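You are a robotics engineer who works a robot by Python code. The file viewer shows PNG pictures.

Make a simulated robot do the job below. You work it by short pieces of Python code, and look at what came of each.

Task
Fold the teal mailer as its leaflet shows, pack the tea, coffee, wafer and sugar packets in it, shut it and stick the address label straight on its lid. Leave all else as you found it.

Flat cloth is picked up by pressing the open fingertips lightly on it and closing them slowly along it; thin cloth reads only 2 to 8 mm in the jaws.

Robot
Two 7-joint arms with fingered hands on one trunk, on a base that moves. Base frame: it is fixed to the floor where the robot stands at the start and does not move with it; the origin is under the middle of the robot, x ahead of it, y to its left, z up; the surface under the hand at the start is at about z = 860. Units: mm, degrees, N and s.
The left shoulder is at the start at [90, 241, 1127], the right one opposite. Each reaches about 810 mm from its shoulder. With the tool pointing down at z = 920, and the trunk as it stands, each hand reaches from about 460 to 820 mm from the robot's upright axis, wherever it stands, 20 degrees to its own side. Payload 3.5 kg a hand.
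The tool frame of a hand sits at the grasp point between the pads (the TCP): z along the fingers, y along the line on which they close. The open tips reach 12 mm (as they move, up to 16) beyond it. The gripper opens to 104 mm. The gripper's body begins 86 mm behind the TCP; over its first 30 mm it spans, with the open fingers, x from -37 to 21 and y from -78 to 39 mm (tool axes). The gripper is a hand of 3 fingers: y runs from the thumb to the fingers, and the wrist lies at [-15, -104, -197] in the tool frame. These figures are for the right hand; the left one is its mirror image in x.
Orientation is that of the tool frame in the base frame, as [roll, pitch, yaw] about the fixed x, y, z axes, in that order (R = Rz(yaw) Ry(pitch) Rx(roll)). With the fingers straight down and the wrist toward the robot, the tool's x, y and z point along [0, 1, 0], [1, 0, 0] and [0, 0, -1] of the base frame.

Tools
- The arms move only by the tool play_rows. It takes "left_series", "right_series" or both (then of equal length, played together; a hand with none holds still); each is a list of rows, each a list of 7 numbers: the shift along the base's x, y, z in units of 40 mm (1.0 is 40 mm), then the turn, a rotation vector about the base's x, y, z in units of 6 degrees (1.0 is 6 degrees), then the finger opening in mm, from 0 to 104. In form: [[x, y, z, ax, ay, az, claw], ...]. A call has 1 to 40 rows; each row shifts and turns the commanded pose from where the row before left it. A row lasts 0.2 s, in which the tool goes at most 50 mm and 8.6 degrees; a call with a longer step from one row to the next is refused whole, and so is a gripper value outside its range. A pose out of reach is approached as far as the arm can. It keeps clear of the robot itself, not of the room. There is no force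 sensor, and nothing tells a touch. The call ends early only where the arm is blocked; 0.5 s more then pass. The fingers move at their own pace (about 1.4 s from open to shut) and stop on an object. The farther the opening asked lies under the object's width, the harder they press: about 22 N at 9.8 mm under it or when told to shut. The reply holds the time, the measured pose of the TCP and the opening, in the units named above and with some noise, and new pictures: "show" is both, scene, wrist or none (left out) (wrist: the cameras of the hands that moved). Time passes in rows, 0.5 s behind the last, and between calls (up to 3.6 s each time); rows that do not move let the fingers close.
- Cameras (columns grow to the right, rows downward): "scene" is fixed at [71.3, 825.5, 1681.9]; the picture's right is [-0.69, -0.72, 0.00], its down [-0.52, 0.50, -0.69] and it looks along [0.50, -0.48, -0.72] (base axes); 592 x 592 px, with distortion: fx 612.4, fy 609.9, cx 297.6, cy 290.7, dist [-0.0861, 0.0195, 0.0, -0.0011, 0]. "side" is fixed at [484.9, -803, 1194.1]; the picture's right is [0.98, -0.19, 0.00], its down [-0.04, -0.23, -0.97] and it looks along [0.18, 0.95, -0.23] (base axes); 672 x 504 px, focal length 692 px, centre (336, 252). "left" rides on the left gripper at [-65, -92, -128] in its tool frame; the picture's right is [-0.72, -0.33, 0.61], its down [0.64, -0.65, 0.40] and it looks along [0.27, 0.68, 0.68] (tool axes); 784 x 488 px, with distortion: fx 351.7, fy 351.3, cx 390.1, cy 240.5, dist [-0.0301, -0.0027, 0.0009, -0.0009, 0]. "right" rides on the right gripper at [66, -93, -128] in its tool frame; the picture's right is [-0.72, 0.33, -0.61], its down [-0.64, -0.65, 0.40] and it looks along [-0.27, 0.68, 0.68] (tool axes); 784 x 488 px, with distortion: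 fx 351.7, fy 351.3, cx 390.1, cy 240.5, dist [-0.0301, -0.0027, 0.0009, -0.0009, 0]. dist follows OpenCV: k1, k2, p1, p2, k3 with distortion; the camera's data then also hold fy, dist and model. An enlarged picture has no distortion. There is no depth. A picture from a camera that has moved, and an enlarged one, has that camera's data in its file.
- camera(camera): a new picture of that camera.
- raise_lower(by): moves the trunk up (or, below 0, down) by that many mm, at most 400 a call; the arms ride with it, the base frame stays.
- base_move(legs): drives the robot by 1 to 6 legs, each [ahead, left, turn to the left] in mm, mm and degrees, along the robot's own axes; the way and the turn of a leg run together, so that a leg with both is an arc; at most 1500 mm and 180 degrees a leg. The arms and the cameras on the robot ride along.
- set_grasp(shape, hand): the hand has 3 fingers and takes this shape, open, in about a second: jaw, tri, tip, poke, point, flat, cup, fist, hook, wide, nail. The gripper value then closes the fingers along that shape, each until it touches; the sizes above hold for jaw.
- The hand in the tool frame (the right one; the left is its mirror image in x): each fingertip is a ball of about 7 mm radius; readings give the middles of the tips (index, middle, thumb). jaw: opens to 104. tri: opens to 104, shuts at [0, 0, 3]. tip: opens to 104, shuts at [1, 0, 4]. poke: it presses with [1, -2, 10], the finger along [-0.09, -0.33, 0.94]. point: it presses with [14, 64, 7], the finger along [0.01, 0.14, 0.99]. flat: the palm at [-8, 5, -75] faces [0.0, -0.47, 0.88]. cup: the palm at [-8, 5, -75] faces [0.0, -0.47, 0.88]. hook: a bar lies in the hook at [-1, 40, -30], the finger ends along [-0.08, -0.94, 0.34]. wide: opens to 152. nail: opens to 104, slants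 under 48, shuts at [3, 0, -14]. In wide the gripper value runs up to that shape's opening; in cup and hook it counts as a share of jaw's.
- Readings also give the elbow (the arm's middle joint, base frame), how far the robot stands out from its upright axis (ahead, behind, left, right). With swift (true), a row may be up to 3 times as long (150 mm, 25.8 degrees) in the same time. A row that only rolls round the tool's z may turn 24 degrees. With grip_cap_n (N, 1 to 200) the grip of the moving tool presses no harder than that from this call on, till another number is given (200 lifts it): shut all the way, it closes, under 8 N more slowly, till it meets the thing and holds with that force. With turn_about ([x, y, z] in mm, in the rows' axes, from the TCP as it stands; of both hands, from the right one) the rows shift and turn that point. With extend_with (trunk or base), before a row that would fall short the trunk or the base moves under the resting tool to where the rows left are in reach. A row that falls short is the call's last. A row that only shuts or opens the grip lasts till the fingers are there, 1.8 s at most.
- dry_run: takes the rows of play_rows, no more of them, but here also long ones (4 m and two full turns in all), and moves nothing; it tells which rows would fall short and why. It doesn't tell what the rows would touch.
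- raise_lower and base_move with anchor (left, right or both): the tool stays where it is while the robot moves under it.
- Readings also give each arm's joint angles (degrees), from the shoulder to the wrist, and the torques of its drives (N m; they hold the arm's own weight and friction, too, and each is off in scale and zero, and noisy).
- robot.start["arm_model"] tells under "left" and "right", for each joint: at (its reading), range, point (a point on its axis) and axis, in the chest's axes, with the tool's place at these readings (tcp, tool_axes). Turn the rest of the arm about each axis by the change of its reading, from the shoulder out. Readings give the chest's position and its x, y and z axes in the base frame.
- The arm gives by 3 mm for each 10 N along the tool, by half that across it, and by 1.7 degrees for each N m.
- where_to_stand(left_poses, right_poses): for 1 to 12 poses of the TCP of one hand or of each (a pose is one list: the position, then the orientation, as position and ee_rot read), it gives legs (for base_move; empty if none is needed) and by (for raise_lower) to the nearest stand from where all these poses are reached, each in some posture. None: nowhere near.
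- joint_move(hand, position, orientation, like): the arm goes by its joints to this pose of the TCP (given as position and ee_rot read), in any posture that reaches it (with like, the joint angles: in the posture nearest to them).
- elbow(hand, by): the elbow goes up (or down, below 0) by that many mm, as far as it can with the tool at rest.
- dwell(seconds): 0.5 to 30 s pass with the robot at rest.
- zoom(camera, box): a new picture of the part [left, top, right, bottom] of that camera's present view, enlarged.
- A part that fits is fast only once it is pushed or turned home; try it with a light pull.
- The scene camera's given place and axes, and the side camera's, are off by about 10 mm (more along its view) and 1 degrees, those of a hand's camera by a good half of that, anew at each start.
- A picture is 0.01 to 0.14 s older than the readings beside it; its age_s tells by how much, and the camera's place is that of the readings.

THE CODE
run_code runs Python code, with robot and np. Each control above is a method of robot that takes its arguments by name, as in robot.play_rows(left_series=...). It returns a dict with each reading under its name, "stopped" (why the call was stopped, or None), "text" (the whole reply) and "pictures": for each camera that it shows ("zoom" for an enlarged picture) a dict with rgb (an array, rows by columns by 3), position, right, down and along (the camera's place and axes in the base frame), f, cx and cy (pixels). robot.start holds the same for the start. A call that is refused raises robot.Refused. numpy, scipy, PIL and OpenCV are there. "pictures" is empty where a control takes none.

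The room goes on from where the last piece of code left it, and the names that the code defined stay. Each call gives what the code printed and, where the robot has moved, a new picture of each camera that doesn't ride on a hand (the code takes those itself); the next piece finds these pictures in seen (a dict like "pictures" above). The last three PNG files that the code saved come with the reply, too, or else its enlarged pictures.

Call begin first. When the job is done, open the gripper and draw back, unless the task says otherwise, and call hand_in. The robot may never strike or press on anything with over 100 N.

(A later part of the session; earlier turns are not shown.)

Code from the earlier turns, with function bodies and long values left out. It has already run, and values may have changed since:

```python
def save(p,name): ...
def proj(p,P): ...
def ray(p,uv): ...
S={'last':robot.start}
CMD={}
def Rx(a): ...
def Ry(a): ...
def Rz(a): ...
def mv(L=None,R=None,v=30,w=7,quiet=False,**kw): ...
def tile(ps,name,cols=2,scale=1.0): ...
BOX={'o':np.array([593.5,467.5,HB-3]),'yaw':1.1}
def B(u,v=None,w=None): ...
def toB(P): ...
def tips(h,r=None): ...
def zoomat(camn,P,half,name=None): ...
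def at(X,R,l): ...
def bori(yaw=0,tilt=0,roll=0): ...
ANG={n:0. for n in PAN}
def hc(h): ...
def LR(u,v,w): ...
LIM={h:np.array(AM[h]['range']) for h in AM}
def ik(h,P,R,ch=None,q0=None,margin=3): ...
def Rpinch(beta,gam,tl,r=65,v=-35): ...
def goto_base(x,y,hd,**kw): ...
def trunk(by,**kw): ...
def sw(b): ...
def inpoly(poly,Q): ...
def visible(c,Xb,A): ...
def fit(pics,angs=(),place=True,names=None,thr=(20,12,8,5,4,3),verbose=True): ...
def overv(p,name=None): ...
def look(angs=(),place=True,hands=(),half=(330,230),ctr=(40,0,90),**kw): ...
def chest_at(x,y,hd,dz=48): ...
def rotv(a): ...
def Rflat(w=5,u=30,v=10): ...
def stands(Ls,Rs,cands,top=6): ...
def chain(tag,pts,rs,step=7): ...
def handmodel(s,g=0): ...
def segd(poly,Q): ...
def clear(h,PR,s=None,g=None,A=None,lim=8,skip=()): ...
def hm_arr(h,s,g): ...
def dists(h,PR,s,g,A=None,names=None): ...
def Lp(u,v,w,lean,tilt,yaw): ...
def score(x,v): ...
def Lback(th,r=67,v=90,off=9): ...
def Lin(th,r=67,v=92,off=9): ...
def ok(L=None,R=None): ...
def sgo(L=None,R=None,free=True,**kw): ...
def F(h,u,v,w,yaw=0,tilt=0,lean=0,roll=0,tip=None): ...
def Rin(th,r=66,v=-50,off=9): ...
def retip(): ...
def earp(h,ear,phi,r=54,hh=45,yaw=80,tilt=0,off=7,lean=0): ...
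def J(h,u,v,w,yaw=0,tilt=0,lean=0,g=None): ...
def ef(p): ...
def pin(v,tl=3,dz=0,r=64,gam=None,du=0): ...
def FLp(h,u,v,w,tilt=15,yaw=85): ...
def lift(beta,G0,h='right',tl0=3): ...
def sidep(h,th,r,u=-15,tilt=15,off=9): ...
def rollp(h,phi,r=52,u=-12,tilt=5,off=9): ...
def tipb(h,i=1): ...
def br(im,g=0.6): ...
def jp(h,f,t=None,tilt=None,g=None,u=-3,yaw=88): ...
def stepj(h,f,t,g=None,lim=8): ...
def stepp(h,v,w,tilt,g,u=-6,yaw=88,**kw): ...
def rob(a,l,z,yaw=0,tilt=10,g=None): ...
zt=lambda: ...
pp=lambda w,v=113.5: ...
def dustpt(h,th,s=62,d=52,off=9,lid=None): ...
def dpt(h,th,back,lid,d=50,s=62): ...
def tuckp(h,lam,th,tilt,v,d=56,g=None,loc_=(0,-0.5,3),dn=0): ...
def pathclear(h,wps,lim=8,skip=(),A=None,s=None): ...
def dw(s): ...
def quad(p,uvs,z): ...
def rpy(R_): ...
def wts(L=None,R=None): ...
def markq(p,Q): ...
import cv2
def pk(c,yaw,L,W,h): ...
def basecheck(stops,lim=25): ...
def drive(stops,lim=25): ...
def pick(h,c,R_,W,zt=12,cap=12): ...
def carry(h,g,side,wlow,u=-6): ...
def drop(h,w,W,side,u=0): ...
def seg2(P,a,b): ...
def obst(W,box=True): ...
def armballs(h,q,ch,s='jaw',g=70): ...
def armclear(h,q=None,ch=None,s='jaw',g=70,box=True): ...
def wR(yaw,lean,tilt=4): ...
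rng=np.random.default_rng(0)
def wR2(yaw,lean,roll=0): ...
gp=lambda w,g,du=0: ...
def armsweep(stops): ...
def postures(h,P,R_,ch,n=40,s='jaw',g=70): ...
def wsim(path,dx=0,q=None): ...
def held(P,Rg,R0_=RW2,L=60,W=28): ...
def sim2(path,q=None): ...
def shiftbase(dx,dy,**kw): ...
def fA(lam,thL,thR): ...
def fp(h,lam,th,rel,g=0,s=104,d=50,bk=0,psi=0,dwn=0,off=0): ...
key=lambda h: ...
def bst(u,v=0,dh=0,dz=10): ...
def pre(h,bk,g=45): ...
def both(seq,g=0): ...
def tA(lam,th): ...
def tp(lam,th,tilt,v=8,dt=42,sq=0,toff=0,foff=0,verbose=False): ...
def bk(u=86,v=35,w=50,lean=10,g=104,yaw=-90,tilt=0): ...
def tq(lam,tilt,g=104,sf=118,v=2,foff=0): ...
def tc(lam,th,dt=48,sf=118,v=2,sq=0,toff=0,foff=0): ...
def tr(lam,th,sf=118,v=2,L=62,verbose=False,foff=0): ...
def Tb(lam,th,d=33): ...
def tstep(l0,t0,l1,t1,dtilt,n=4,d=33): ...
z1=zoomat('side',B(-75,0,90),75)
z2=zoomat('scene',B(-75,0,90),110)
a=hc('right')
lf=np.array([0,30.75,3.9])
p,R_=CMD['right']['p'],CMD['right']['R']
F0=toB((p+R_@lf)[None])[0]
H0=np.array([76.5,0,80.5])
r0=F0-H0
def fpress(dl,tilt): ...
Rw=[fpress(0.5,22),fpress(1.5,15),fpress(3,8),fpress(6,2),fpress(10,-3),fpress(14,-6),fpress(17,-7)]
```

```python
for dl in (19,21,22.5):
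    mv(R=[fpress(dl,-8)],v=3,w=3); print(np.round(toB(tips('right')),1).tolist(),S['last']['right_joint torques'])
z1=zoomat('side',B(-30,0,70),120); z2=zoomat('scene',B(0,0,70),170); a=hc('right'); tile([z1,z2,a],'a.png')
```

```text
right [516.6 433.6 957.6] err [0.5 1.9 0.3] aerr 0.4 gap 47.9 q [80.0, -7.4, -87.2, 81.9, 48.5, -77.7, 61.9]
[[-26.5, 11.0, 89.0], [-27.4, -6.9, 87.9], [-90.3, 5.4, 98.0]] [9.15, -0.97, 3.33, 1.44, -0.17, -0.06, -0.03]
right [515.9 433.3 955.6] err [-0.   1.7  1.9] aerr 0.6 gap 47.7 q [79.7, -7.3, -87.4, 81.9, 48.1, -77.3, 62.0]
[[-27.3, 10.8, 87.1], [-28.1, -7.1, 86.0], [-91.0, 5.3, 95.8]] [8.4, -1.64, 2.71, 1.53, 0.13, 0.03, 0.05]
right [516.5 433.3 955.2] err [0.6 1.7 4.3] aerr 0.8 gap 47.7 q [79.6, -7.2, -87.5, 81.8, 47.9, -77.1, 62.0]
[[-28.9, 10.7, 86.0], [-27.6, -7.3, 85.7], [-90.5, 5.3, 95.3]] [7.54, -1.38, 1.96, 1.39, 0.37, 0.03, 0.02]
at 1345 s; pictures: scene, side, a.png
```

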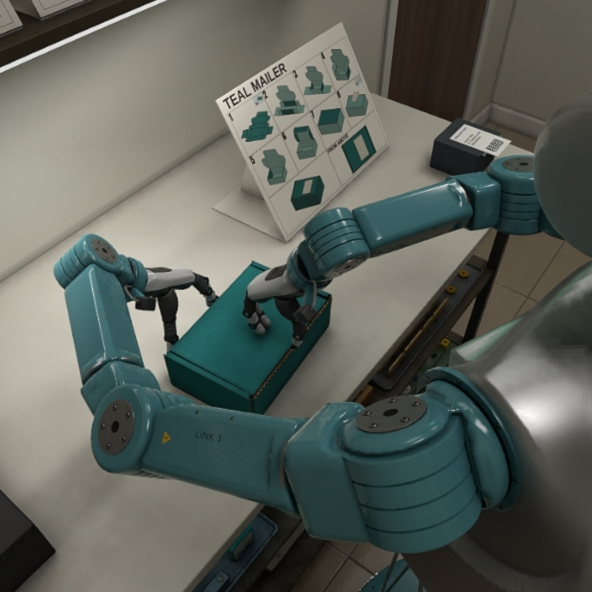

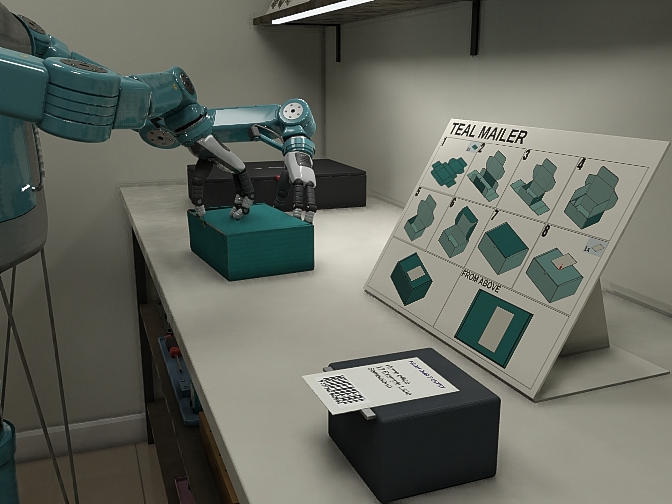

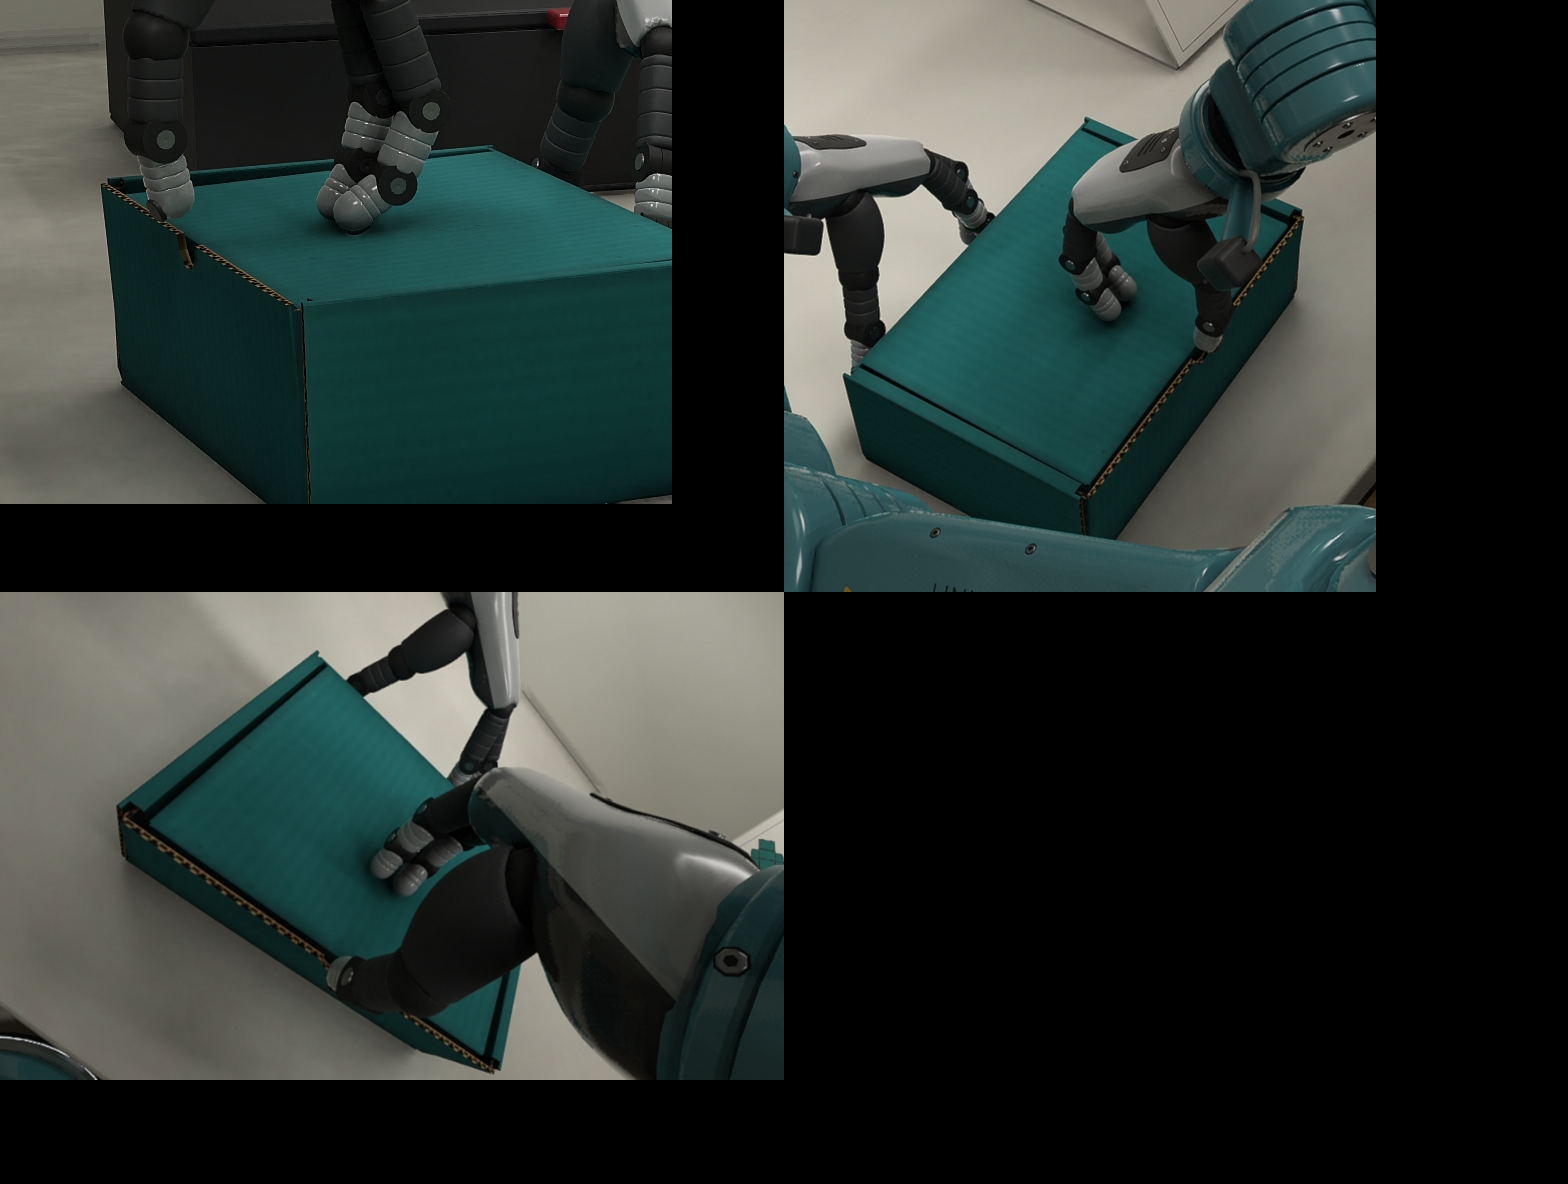

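```python
dw(10)
p,R_=CMD['right']['p'],CMD['right']['R']
mv(R=[(p+[0,0,14],R_,48)],v=1.5,quiet=True); mv(R=[(p+[0,0,30],R_,48)],v=3,quiet=True)
sgo(R=[J('right',-110,-120,200,0,5,0,g=48)],v=20); dw(2)
z1=zoomat('side',B(-10,0,70),130); z2=zoomat('scene',B(0,0,70),170); a=hc('right'); tile([z1,z2,a],'a.png')
```

```text
right [ 493.8  300.  1061.3] err [-2.2  0.4  0.3] aerr 0.2 gap 48.2 q [88.5, 22.2, -80.9, 117.8, 48.9, -80.9, 66.3]
at 1363 s; pictures: scene, side, a.png
```

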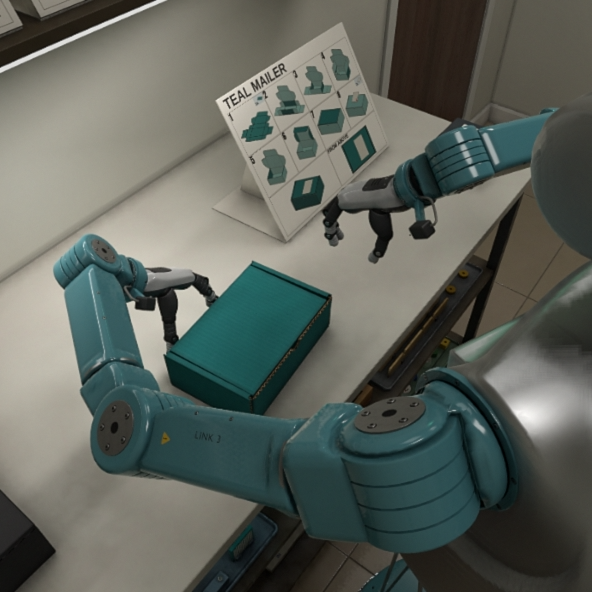

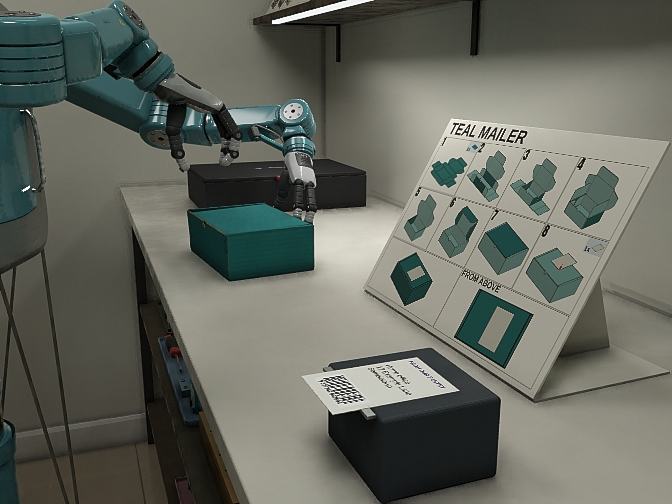

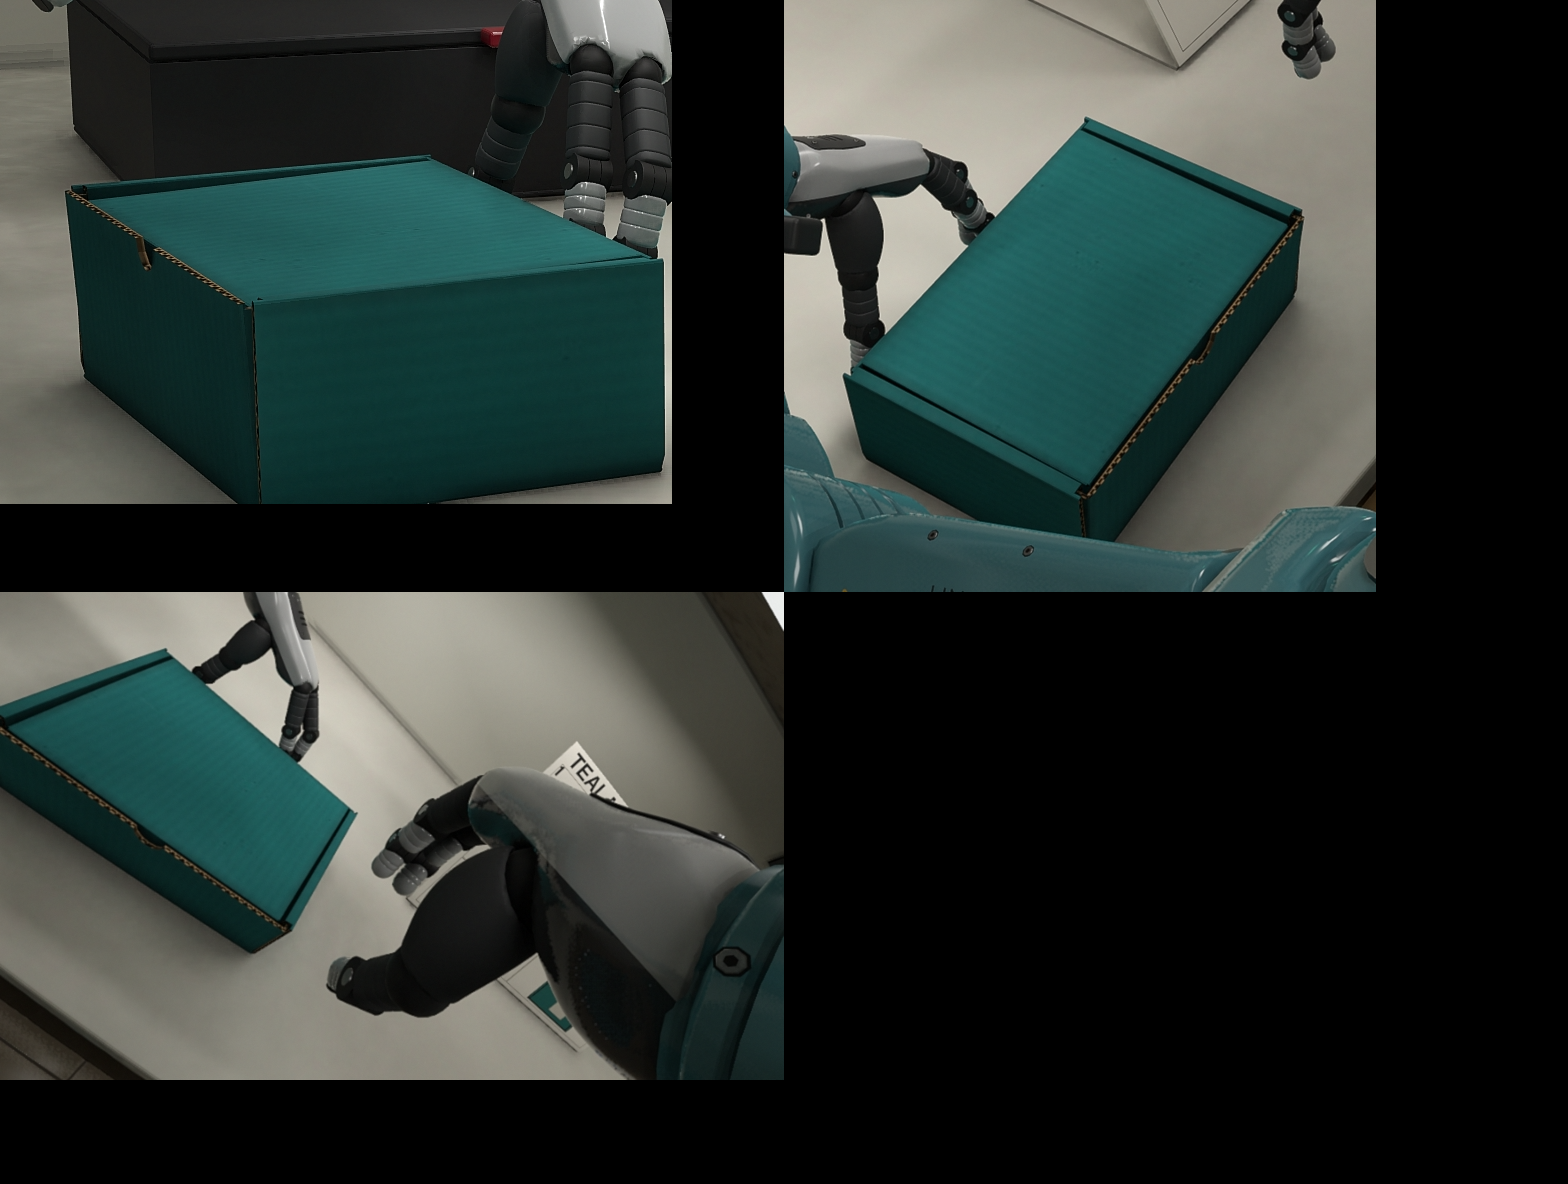

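```python
ANG.update(lid=92,tuck=90)
sgo(L=[bk(100,35,58,18,104,-87),bk(110,50,150,15,104,-87),J('left',20,190,250,-60,0,5,g=70)],v=22,quiet=True)
sgo(L=[rob(440,380,1130,0,10,60)],R=[rob(440,-330,1130,0,10,60)],v=30)
ps=look(('lid','front'),True,ctr=(0,0,60),half=(220,200))
z1=zoomat('side',[640,-300,930],120); z2=zoomat('scene',[650,-300,930],130); tile([z1,z2],'b.png')
```

```text
left [ 573.4  651.3 1131.8] err [-2.2 -0.4  1.8] aerr 0.1 gap 59.8 q [39.8, 98.1, -23.9, 130.7, 70.2, -57.2, 45.9]
right [ 398.   -34.6 1130.4] err [1.4 0.8 0.4] aerr 0.4 gap 59.0 q [86.1, 84.3, -64.9, 134.9, 63.9, -72.0, 53.2]
fit [570.3 445.5  15.2] {'lid': 93.5, 'front': 89.4} inl 449/637 rms 0.89
at 1369 s; pictures: scene, side, a.png, b.png
```

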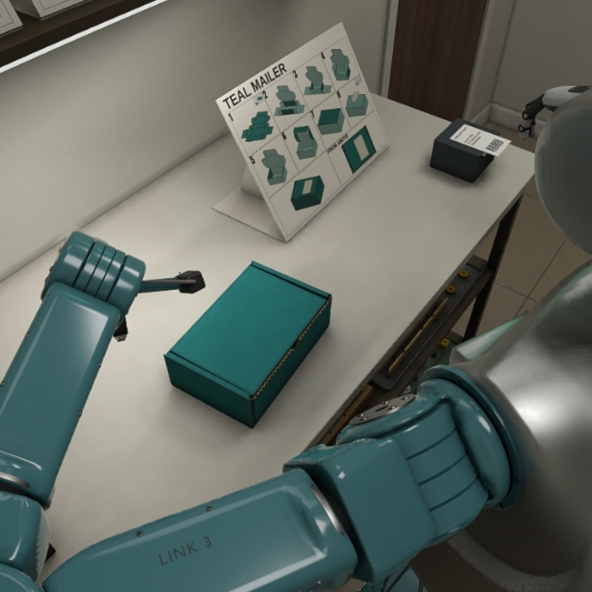

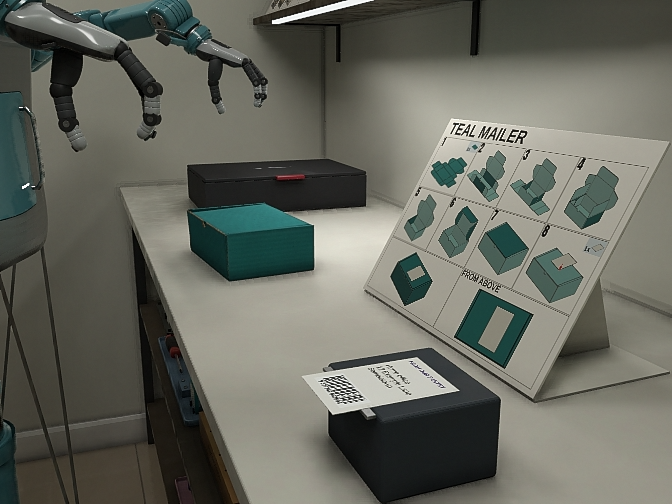

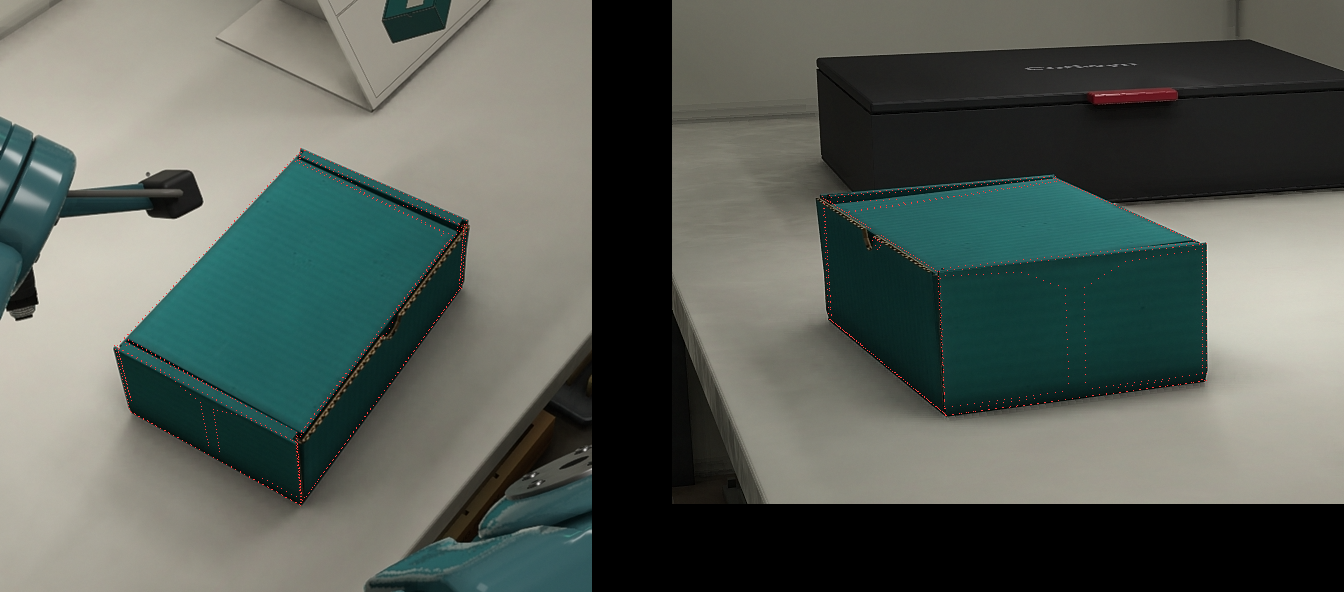

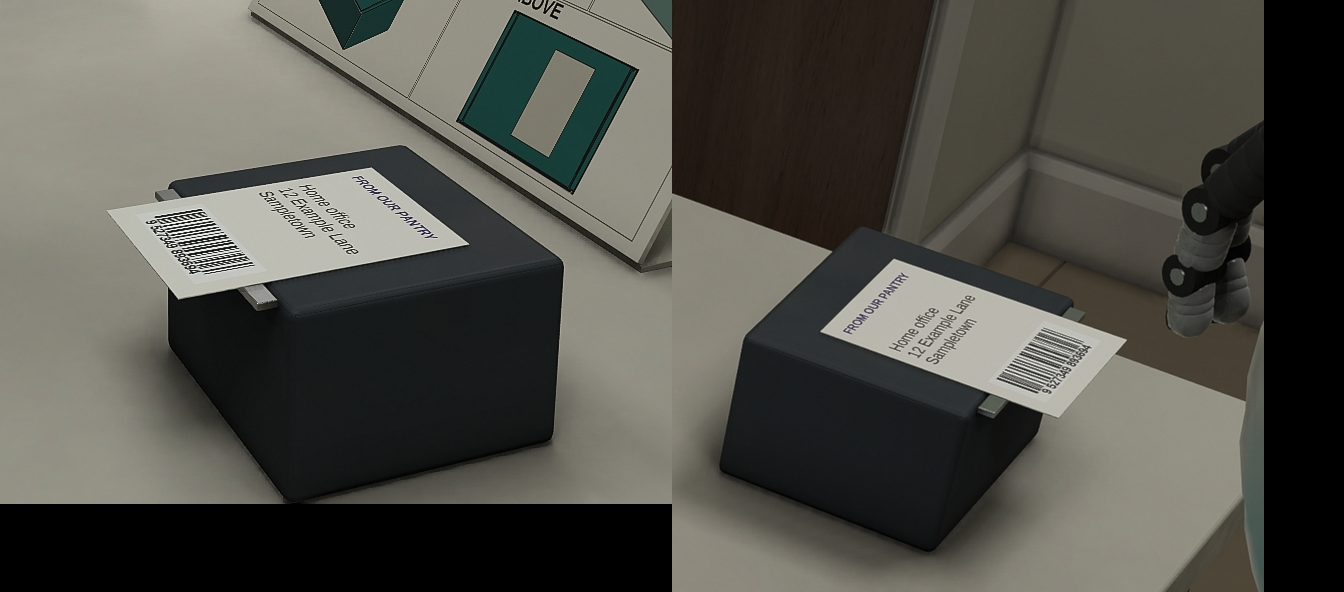

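```python
def tri(obs):
    A_=np.zeros((3,3)); b_=np.zeros(3)
    for p,uv in obs:
        c,D=ray(p,uv); d=D[0]/np.linalg.norm(D[0]); M=np.eye(3)-np.outer(d,d); A_+=M; b_+=M@c
    X=np.linalg.solve(A_,b_); return X,[round(float(np.linalg.norm(proj(p,X)[0]-uv)),1) for p,uv in obs]
LC=[]
for u1,u2 in (((107,210),(388,417)),((178,299),(455,341)),((469,245),(221,259)),((372,168),(148,332))):
    X,e=tri([(z1,u1),(z2,u2)]); LC.append(X); print(X,e)
LC=np.array(LC); print([round(np.linalg.norm(LC[i]-LC[(i+1)%4]),1) for i in range(4)]); d=LC[2]+LC[3]-LC[0]-LC[1]; print(np.degrees(np.arctan2(d[1],d[0])))
for nm,u1,u2 in (('barL',(154,191),(322,416)),('barR',(253,307),(414,311)),('pr back-left top',(405,146),(72,336)),('pr front-left bottom',(169,347),(260,552))): print(nm,*tri([(z1,u1),(z2,u2)]))
```

```text
[ 564.8 -244.   937.1] [1.1, 1.3]
[ 578.1 -318.   936.4] [1.0, 1.1]
[ 690.4 -298.   936.5] [0.1, 0.2]
[ 677.2 -223.5  936.5] [0.6, 0.9]
[np.float64(75.2), np.float64(114.1), np.float64(75.7), np.float64(114.2)]
10.22466094124527
barL [ 586.3 -226.2  935.4] [1.1, 1.3]
barR [ 603.4 -326.   935.7] [2.9, 1.8]
pr back-left top [ 700.1 -198.5  934.5] [0.0, 0.3]
pr front-left bottom [ 593.9 -218.3  862.3] [0.0, 0.4]
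at 1369 s; pictures: none, as the robot has not moved
```

```python
RL0=np.array([[0,-1,0],[0,0,-1],[1,0,0]],float).T
def LR(yaw,al=0,roll=0): return Rz(yaw)@Ry(al)@Rx(roll)@RL0
LY=10.2; LE=(LC[0]+LC[1])/2; ex=Rz(LY)@[1,0,0]; PL=np.array([0,-0.5,3.5])
Pg=at(LE+ex*12,LR(LY),PL); Pp=at(B(-38,-20,117),LR(BOX['yaw'],22),PL)
for nm,P,R_,st_ in (('printer',Pg,LR(LY),(-50,-60,0,50)),('printer',Pg,LR(LY),(-50,0,0,110)),('lid',Pp,LR(BOX['yaw'],22),bst(-510,0,0,110)),('lid',Pp,LR(BOX['yaw'],22),bst(-510,80,-20,110))):
    ch=chest_at(*st_); out=[]
    for it in range(60):
        q0=np.array([rng.uniform(20,110),rng.uniform(10,80),rng.uniform(-100,0),90,rng.uniform(-150,150),rng.uniform(-80,80),rng.uniform(-170,170)])
        q,e,pts=ik('right',P,R_,ch,q0)
        if e<1: out.append((round(np.minimum(q-LIM['right'][:,0],LIM['right'][:,1]-q).min()),q.round(0).tolist(),pts[3].round(0).tolist()))
    out.sort(key=lambda a:-a[0]); print(nm,st_); [print('  ',o) for o in out[:3]+out[10:40:10]]
```

```text
printer (-50, -60, 0, 50)
   (35, [82.0, 51.0, -96.0, 109.0, 21.0, -50.0, -104.0], [225.0, -518.0, 1116.0])
   (35, [52.0, 46.0, -57.0, 109.0, 22.0, -58.0, -129.0], [190.0, -502.0, 1026.0])
   (35, [50.0, 45.0, -53.0, 109.0, 22.0, -59.0, -132.0], [187.0, -498.0, 1017.0])
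   (35, [79.0, 51.0, -92.0, 109.0, 21.0, -50.0, -106.0], [221.0, -518.0, 1107.0])
   (7, [115.0, 39.0, -140.0, 109.0, 12.0, -41.0, -66.0], [267.0, -474.0, 1226.0])
   (5, [116.0, 37.0, -142.0, 109.0, 12.0, -41.0, -64.0], [269.0, -470.0, 1232.0])
printer (-50, 0, 0, 110)
   (49, [71.0, 53.0, -95.0, 95.0, 16.0, -34.0, -105.0], [188.0, -464.0, 1155.0])
   (49, [71.0, 53.0, -95.0, 95.0, 16.0, -34.0, -105.0], [187.0, -465.0, 1154.0])
   (49, [59.0, 53.0, -78.0, 95.0, 20.0, -37.0, -118.0], [171.0, -463.0, 1123.0])
   (31, [86.0, 51.0, -116.0, 95.0, 9.0, -32.0, -87.0], [208.0, -457.0, 1193.0])
   (7, [46.0, 49.0, -59.0, 95.0, -157.0, 40.0, 47.0], [153.0, -453.0, 1085.0])
   (4, [22.0, 9.0, 2.0, 95.0, 19.0, -60.0, 168.0], [114.0, -289.0, 962.0])
lid (78, 312, 15, 110)
   (32, [98.0, 10.0, -111.0, 112.0, -125.0, 79.0, 111.0], [488.0, 148.0, 1247.0])
   (32, [98.0, 10.0, -110.0, 112.0, -126.0, 80.0, 110.0], [489.0, 146.0, 1242.0])
   (32, [95.0, 11.0, -108.0, 112.0, 53.0, -82.0, -71.0], [489.0, 143.0, 1232.0])
   (20, [115.0, 0.0, -127.0, 112.0, 63.0, -61.0, -58.0], [464.0, 188.0, 1327.0])
   (11, [65.0, 12.0, -79.0, 112.0, -148.0, 104.0, 85.0], [454.0, 125.0, 1094.0])
   (6, [22.0, -16.0, -37.0, 112.0, -23.0, -109.0, -153.0], [263.0, 218.0, 973.0])
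lid (57, 389, -5, 110)
   (30, [78.0, 7.0, -91.0, 104.0, 43.0, -84.0, -102.0], [376.0, 113.0, 1152.0])
   (30, [82.0, 7.0, -94.0, 104.0, 45.0, -82.0, -99.0], [381.0, 113.0, 1169.0])
   (30, [83.0, 7.0, -95.0, 104.0, 46.0, -81.0, -99.0], [381.0, 113.0, 1171.0])
   (29, [77.0, 7.0, -89.0, 104.0, 42.0, -86.0, -103.0], [374.0, 113.0, 1144.0])
   (22, [66.0, 6.0, -78.0, 104.0, 33.0, -93.0, -113.0], [353.0, 120.0, 1095.0])
   (11, [36.0, -9.0, -50.0, 104.0, 2.0, -104.0, -146.0], [261.0, 198.0, 997.0])
at 1369 s; pictures: none, as the robot has not moved
```

```python
st=[(-20,394,-15),(-20,394,0),(-50,0,0)]; print(basecheck(st),armsweep(st)); drive(st)
Rmid=Rz(5)@Ry(35)@Rx(90)@RL0; print(np.round(Rmid,2))
Rw=[((480,-290,1100),Rmid,40),((500,-292,1040),LR(LY,15,40),40),(at(LE-ex*70+[0,0,50],LR(LY,10),PL),LR(LY,10),40)]
sgo(R=Rw,v=30); print(armclear('right'),S['last']['right_elbow'])
a=hc('right'); save(a,'a.png')
```

```text
{} {}
base [-20.5, 395.8, -14.8] None
base [-13.9, 394.5, -0.1] None
base [-57.7, 0.6, -0.2] None
[[-0.6 -0.1  0.8]
 [-0.1  1.   0.1]
 [-0.8 -0.  -0.6]]
right [ 499.1 -292.6  982. ] err [ 0.   1.4 -4.9] aerr 0.2 gap 40.2 q [70.4, 65.6, -84.9, 117.1, 36.0, -50.2, -121.2]
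{'board': (337, 'Mtip'), 'strut': (362, 'Mtip'), 'foot': (339, 'Mtip'), 'wall': (653, 'Ttip'), 'shelf': (449, 'Ttip'), 'box': (586, 'Mtip'), 'table': (100, 'arm')} [129.9, -507.3, 1185.3]
at 1381 s; pictures: scene, side, a.png
```

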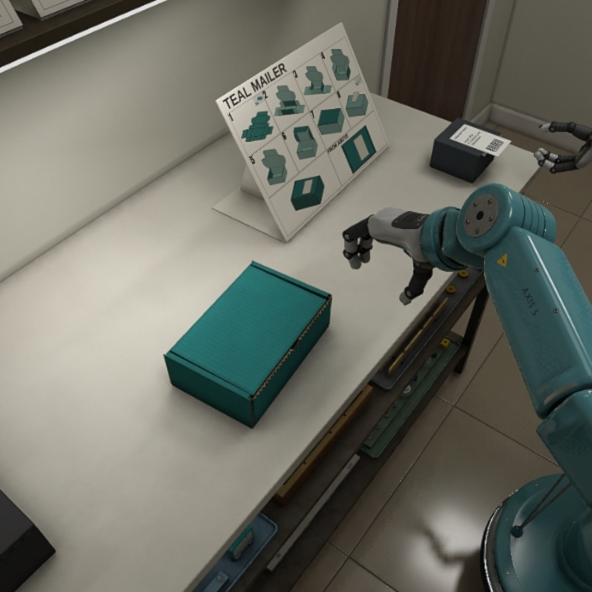

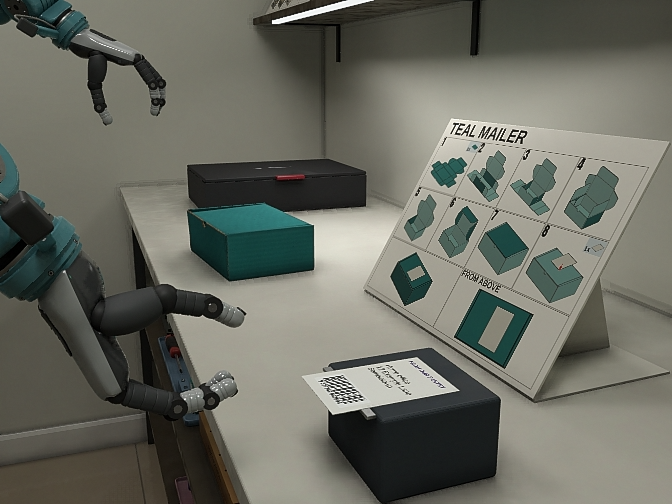

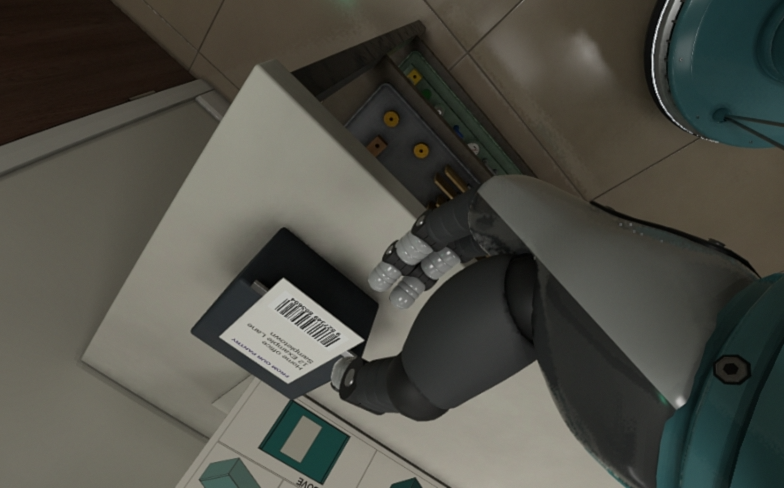

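```python
RG=LR(LY)
def lg(dist,g,dz=0,dy=0): return (at(LE+ex*dist+[0,0,dz]+Rz(LY)@[0,dy,0],RG,PL),RG,g)
sgo(R=[lg(-50,28,10),lg(-22,28)],v=12,quiet=True); sgo(R=[lg(-22,28)],v=12)
a=hc('right'); z1=zoomat('side',LE+ex*10,70)
def mark(p,Ps,col=(255,0,0)):
    im=np.ascontiguousarray(p['rgb'].copy())
    for uv in proj(p,np.array(Ps)): cv2.circle(im,(int(round(uv[0])),int(round(uv[1]))),2,col,-1)
    return im
tile([mark(a,list(LC)+list(tips('right'))),mark(z1,list(LC)+list(tips('right')))],'a.png'); print(np.round(tips('right'),1).tolist())
```

```text
right [ 546.8 -286.9  935.3] err [ 0.5 -1.4 -1. ] aerr 0.1 gap 28.7 q [60.3, 56.5, -83.1, 101.7, 13.5, -37.8, -109.8]
[[552.2, -291.9, 914.1], [549.1, -275.5, 914.2], [549.9, -286.1, 957.1]]
at 1384 s; pictures: scene, side, a.png
```

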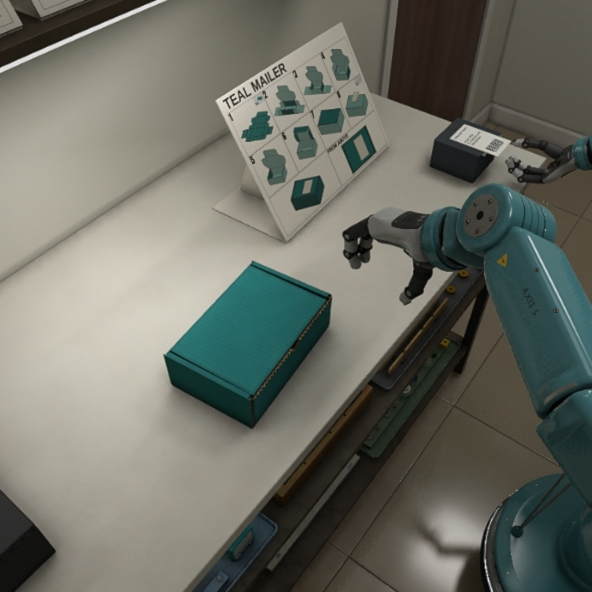

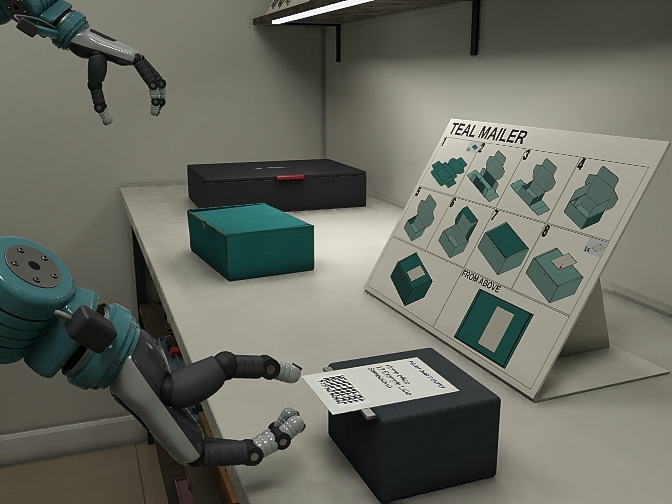

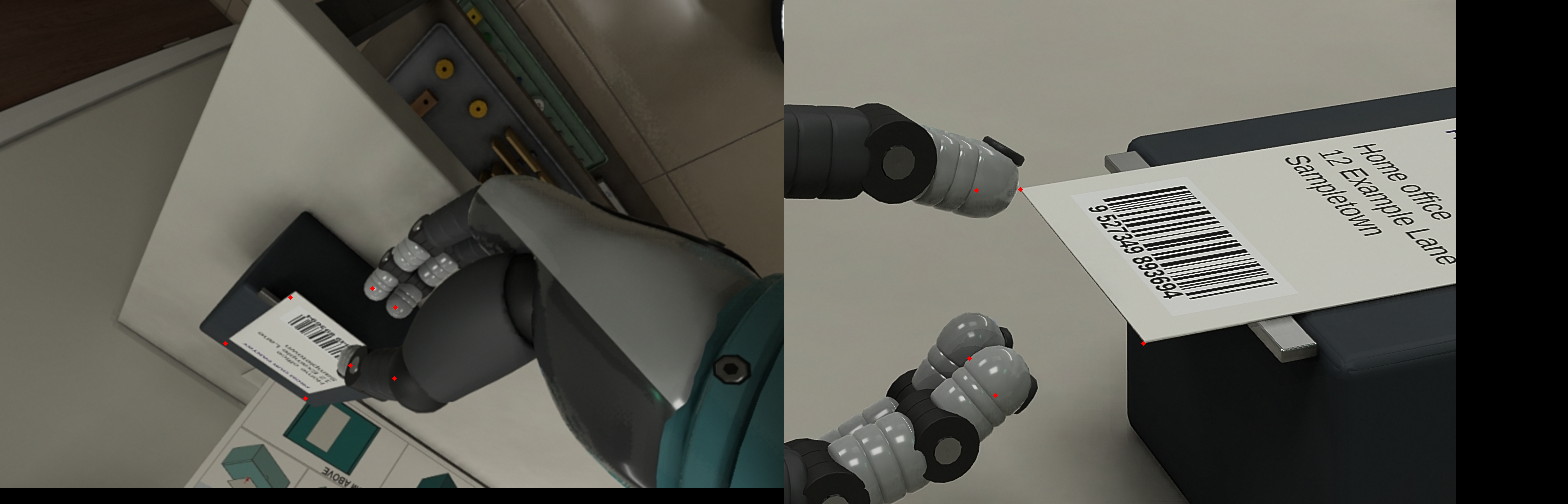

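```python
sgo(R=[lg(-10,28,-2),lg(11,28,-2)],v=6,quiet=True); mv(R=[lg(11,10,-2)]); dw(0.5)
a=hc('right'); z1=zoomat('side',LE+ex*20,70); tile([mark(a,list(LC)+list(tips('right'))),mark(z1,list(LC)+list(tips('right')))],'a.png'); print(np.round(tips('right'),1).tolist())
```

```text
right [ 577.5 -280.2  935.7] err [-1.3 -0.5  1.4] aerr 0.2 gap 9.1 q [63.4, 51.6, -84.2, 93.9, 17.6, -35.5, -113.1]
[[582.8, -285.8, 923.5], [579.9, -268.7, 924.0], [580.6, -279.6, 948.0]]
at 1387 s; pictures: scene, side, a.png
```

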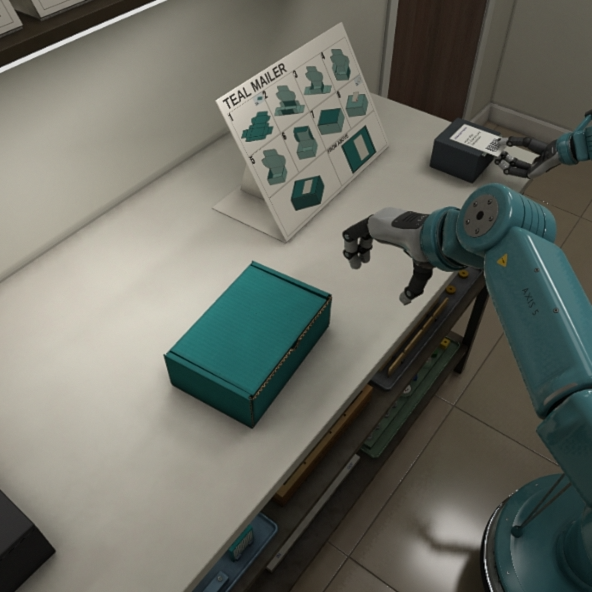

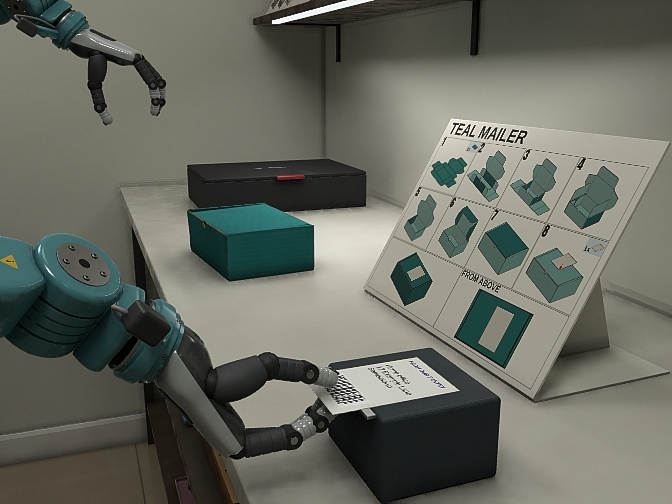

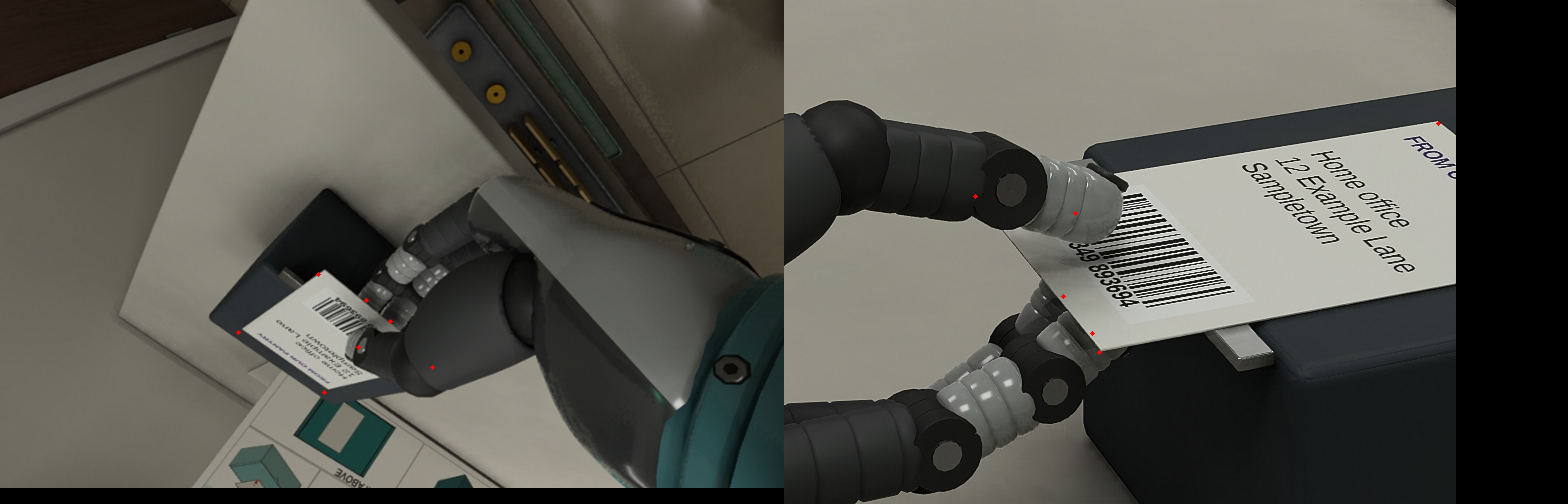

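```python
sgo(R=[lg(11.5,10,-2)],v=6,quiet=True); mv(R=[lg(11.5,0,-2)],grip_cap_n=10); dw(0.8)
a=hc('right'); z1=zoomat('side',LE+ex*50,90); tile([mark(a,list(LC)),mark(z1,list(LC))],'a.png'); print(np.round(tips('right'),1).tolist(),S['last']['right_fingertips'])
```

```text
right [ 580.9 -279.2  934.4] err [1.6 0.4 0.1] aerr 0.4 gap 0.9 q [63.6, 51.3, -84.5, 93.1, 18.0, -34.6, -113.7]
[[585.3, -285.0, 931.0], [582.0, -267.4, 929.8], [583.1, -278.9, 941.0]] [[6.4, 3.3, 3.3], [-11.5, 4.5, 3.2], [0.0, -6.7, 2.3]]
at 1390 s; pictures: scene, side, a.png
```

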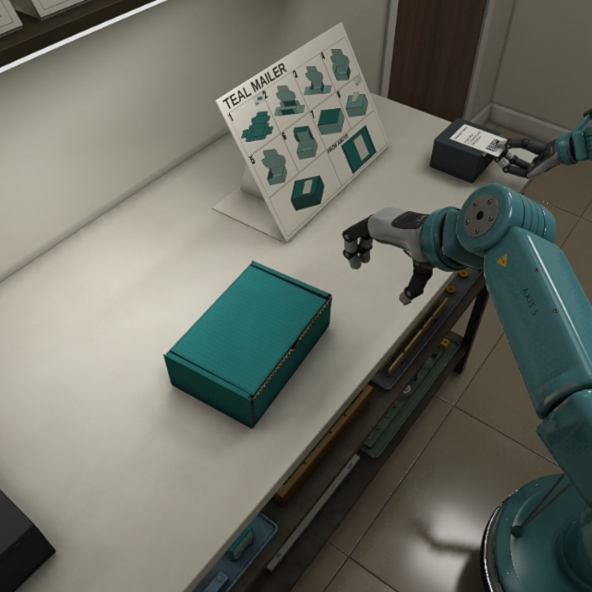

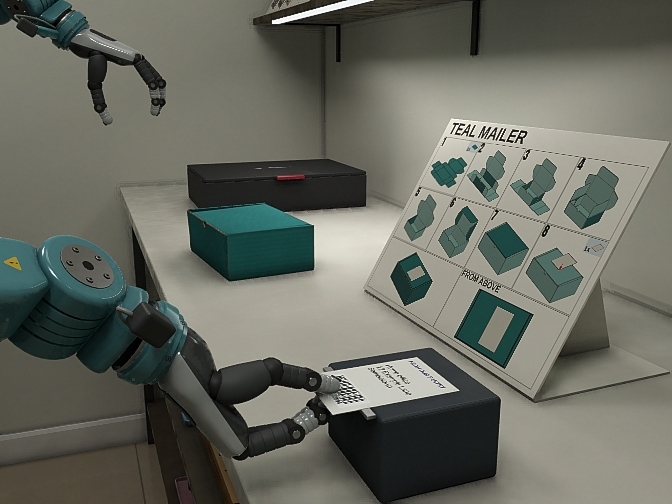

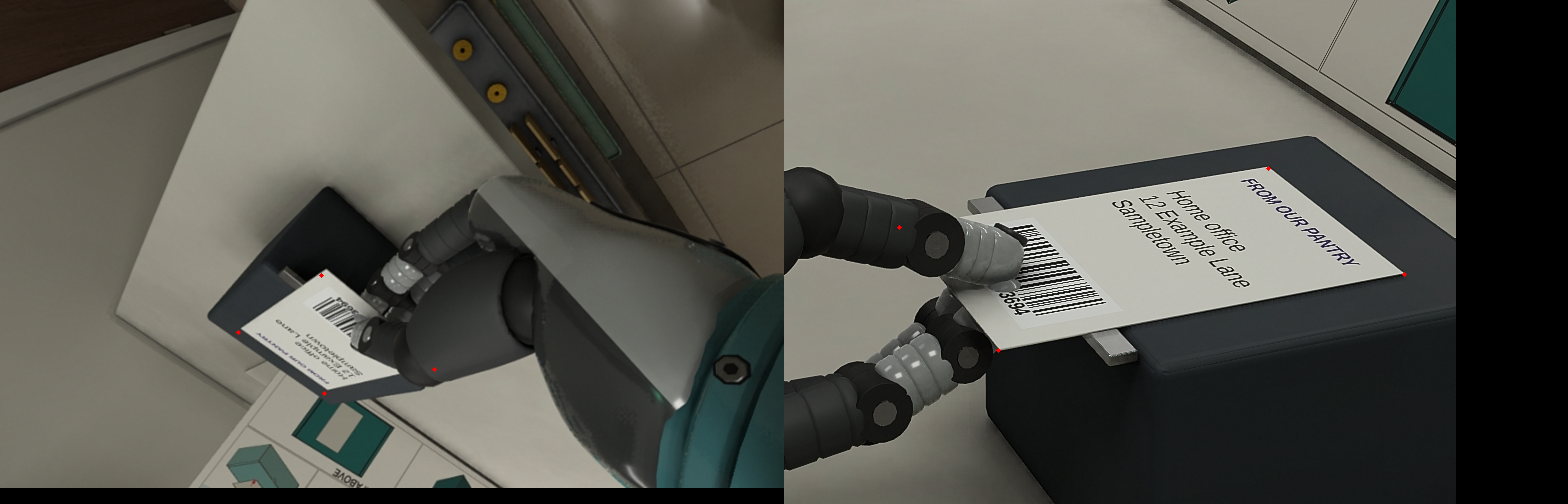

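```python
mv(R=[lg(8,0,-0.5),lg(3,0,3),lg(-2,0,8)],v=2.5); 
a=hc('right'); z1=zoomat('side',LE+ex*50,90); tile([mark(a,list(LC)),mark(z1,list(LC))],'a.png'); print(np.round(tips('right'),1).tolist(),S['last']['right_fingertips'])
```

```text
right [ 568.4 -281.8  943. ] err [ 2.4  0.2 -1.3] aerr 0.4 gap 0.1 q [63.5, 54.0, -84.1, 97.7, 17.8, -36.6, -113.0]
[[572.8, -287.5, 939.7], [569.4, -269.9, 938.5], [570.6, -281.4, 949.7]] [[6.4, 3.3, 3.3], [-11.5, 4.5, 3.2], [0.0, -6.7, 2.3]]
at 1392 s; pictures: scene, side, a.png
```

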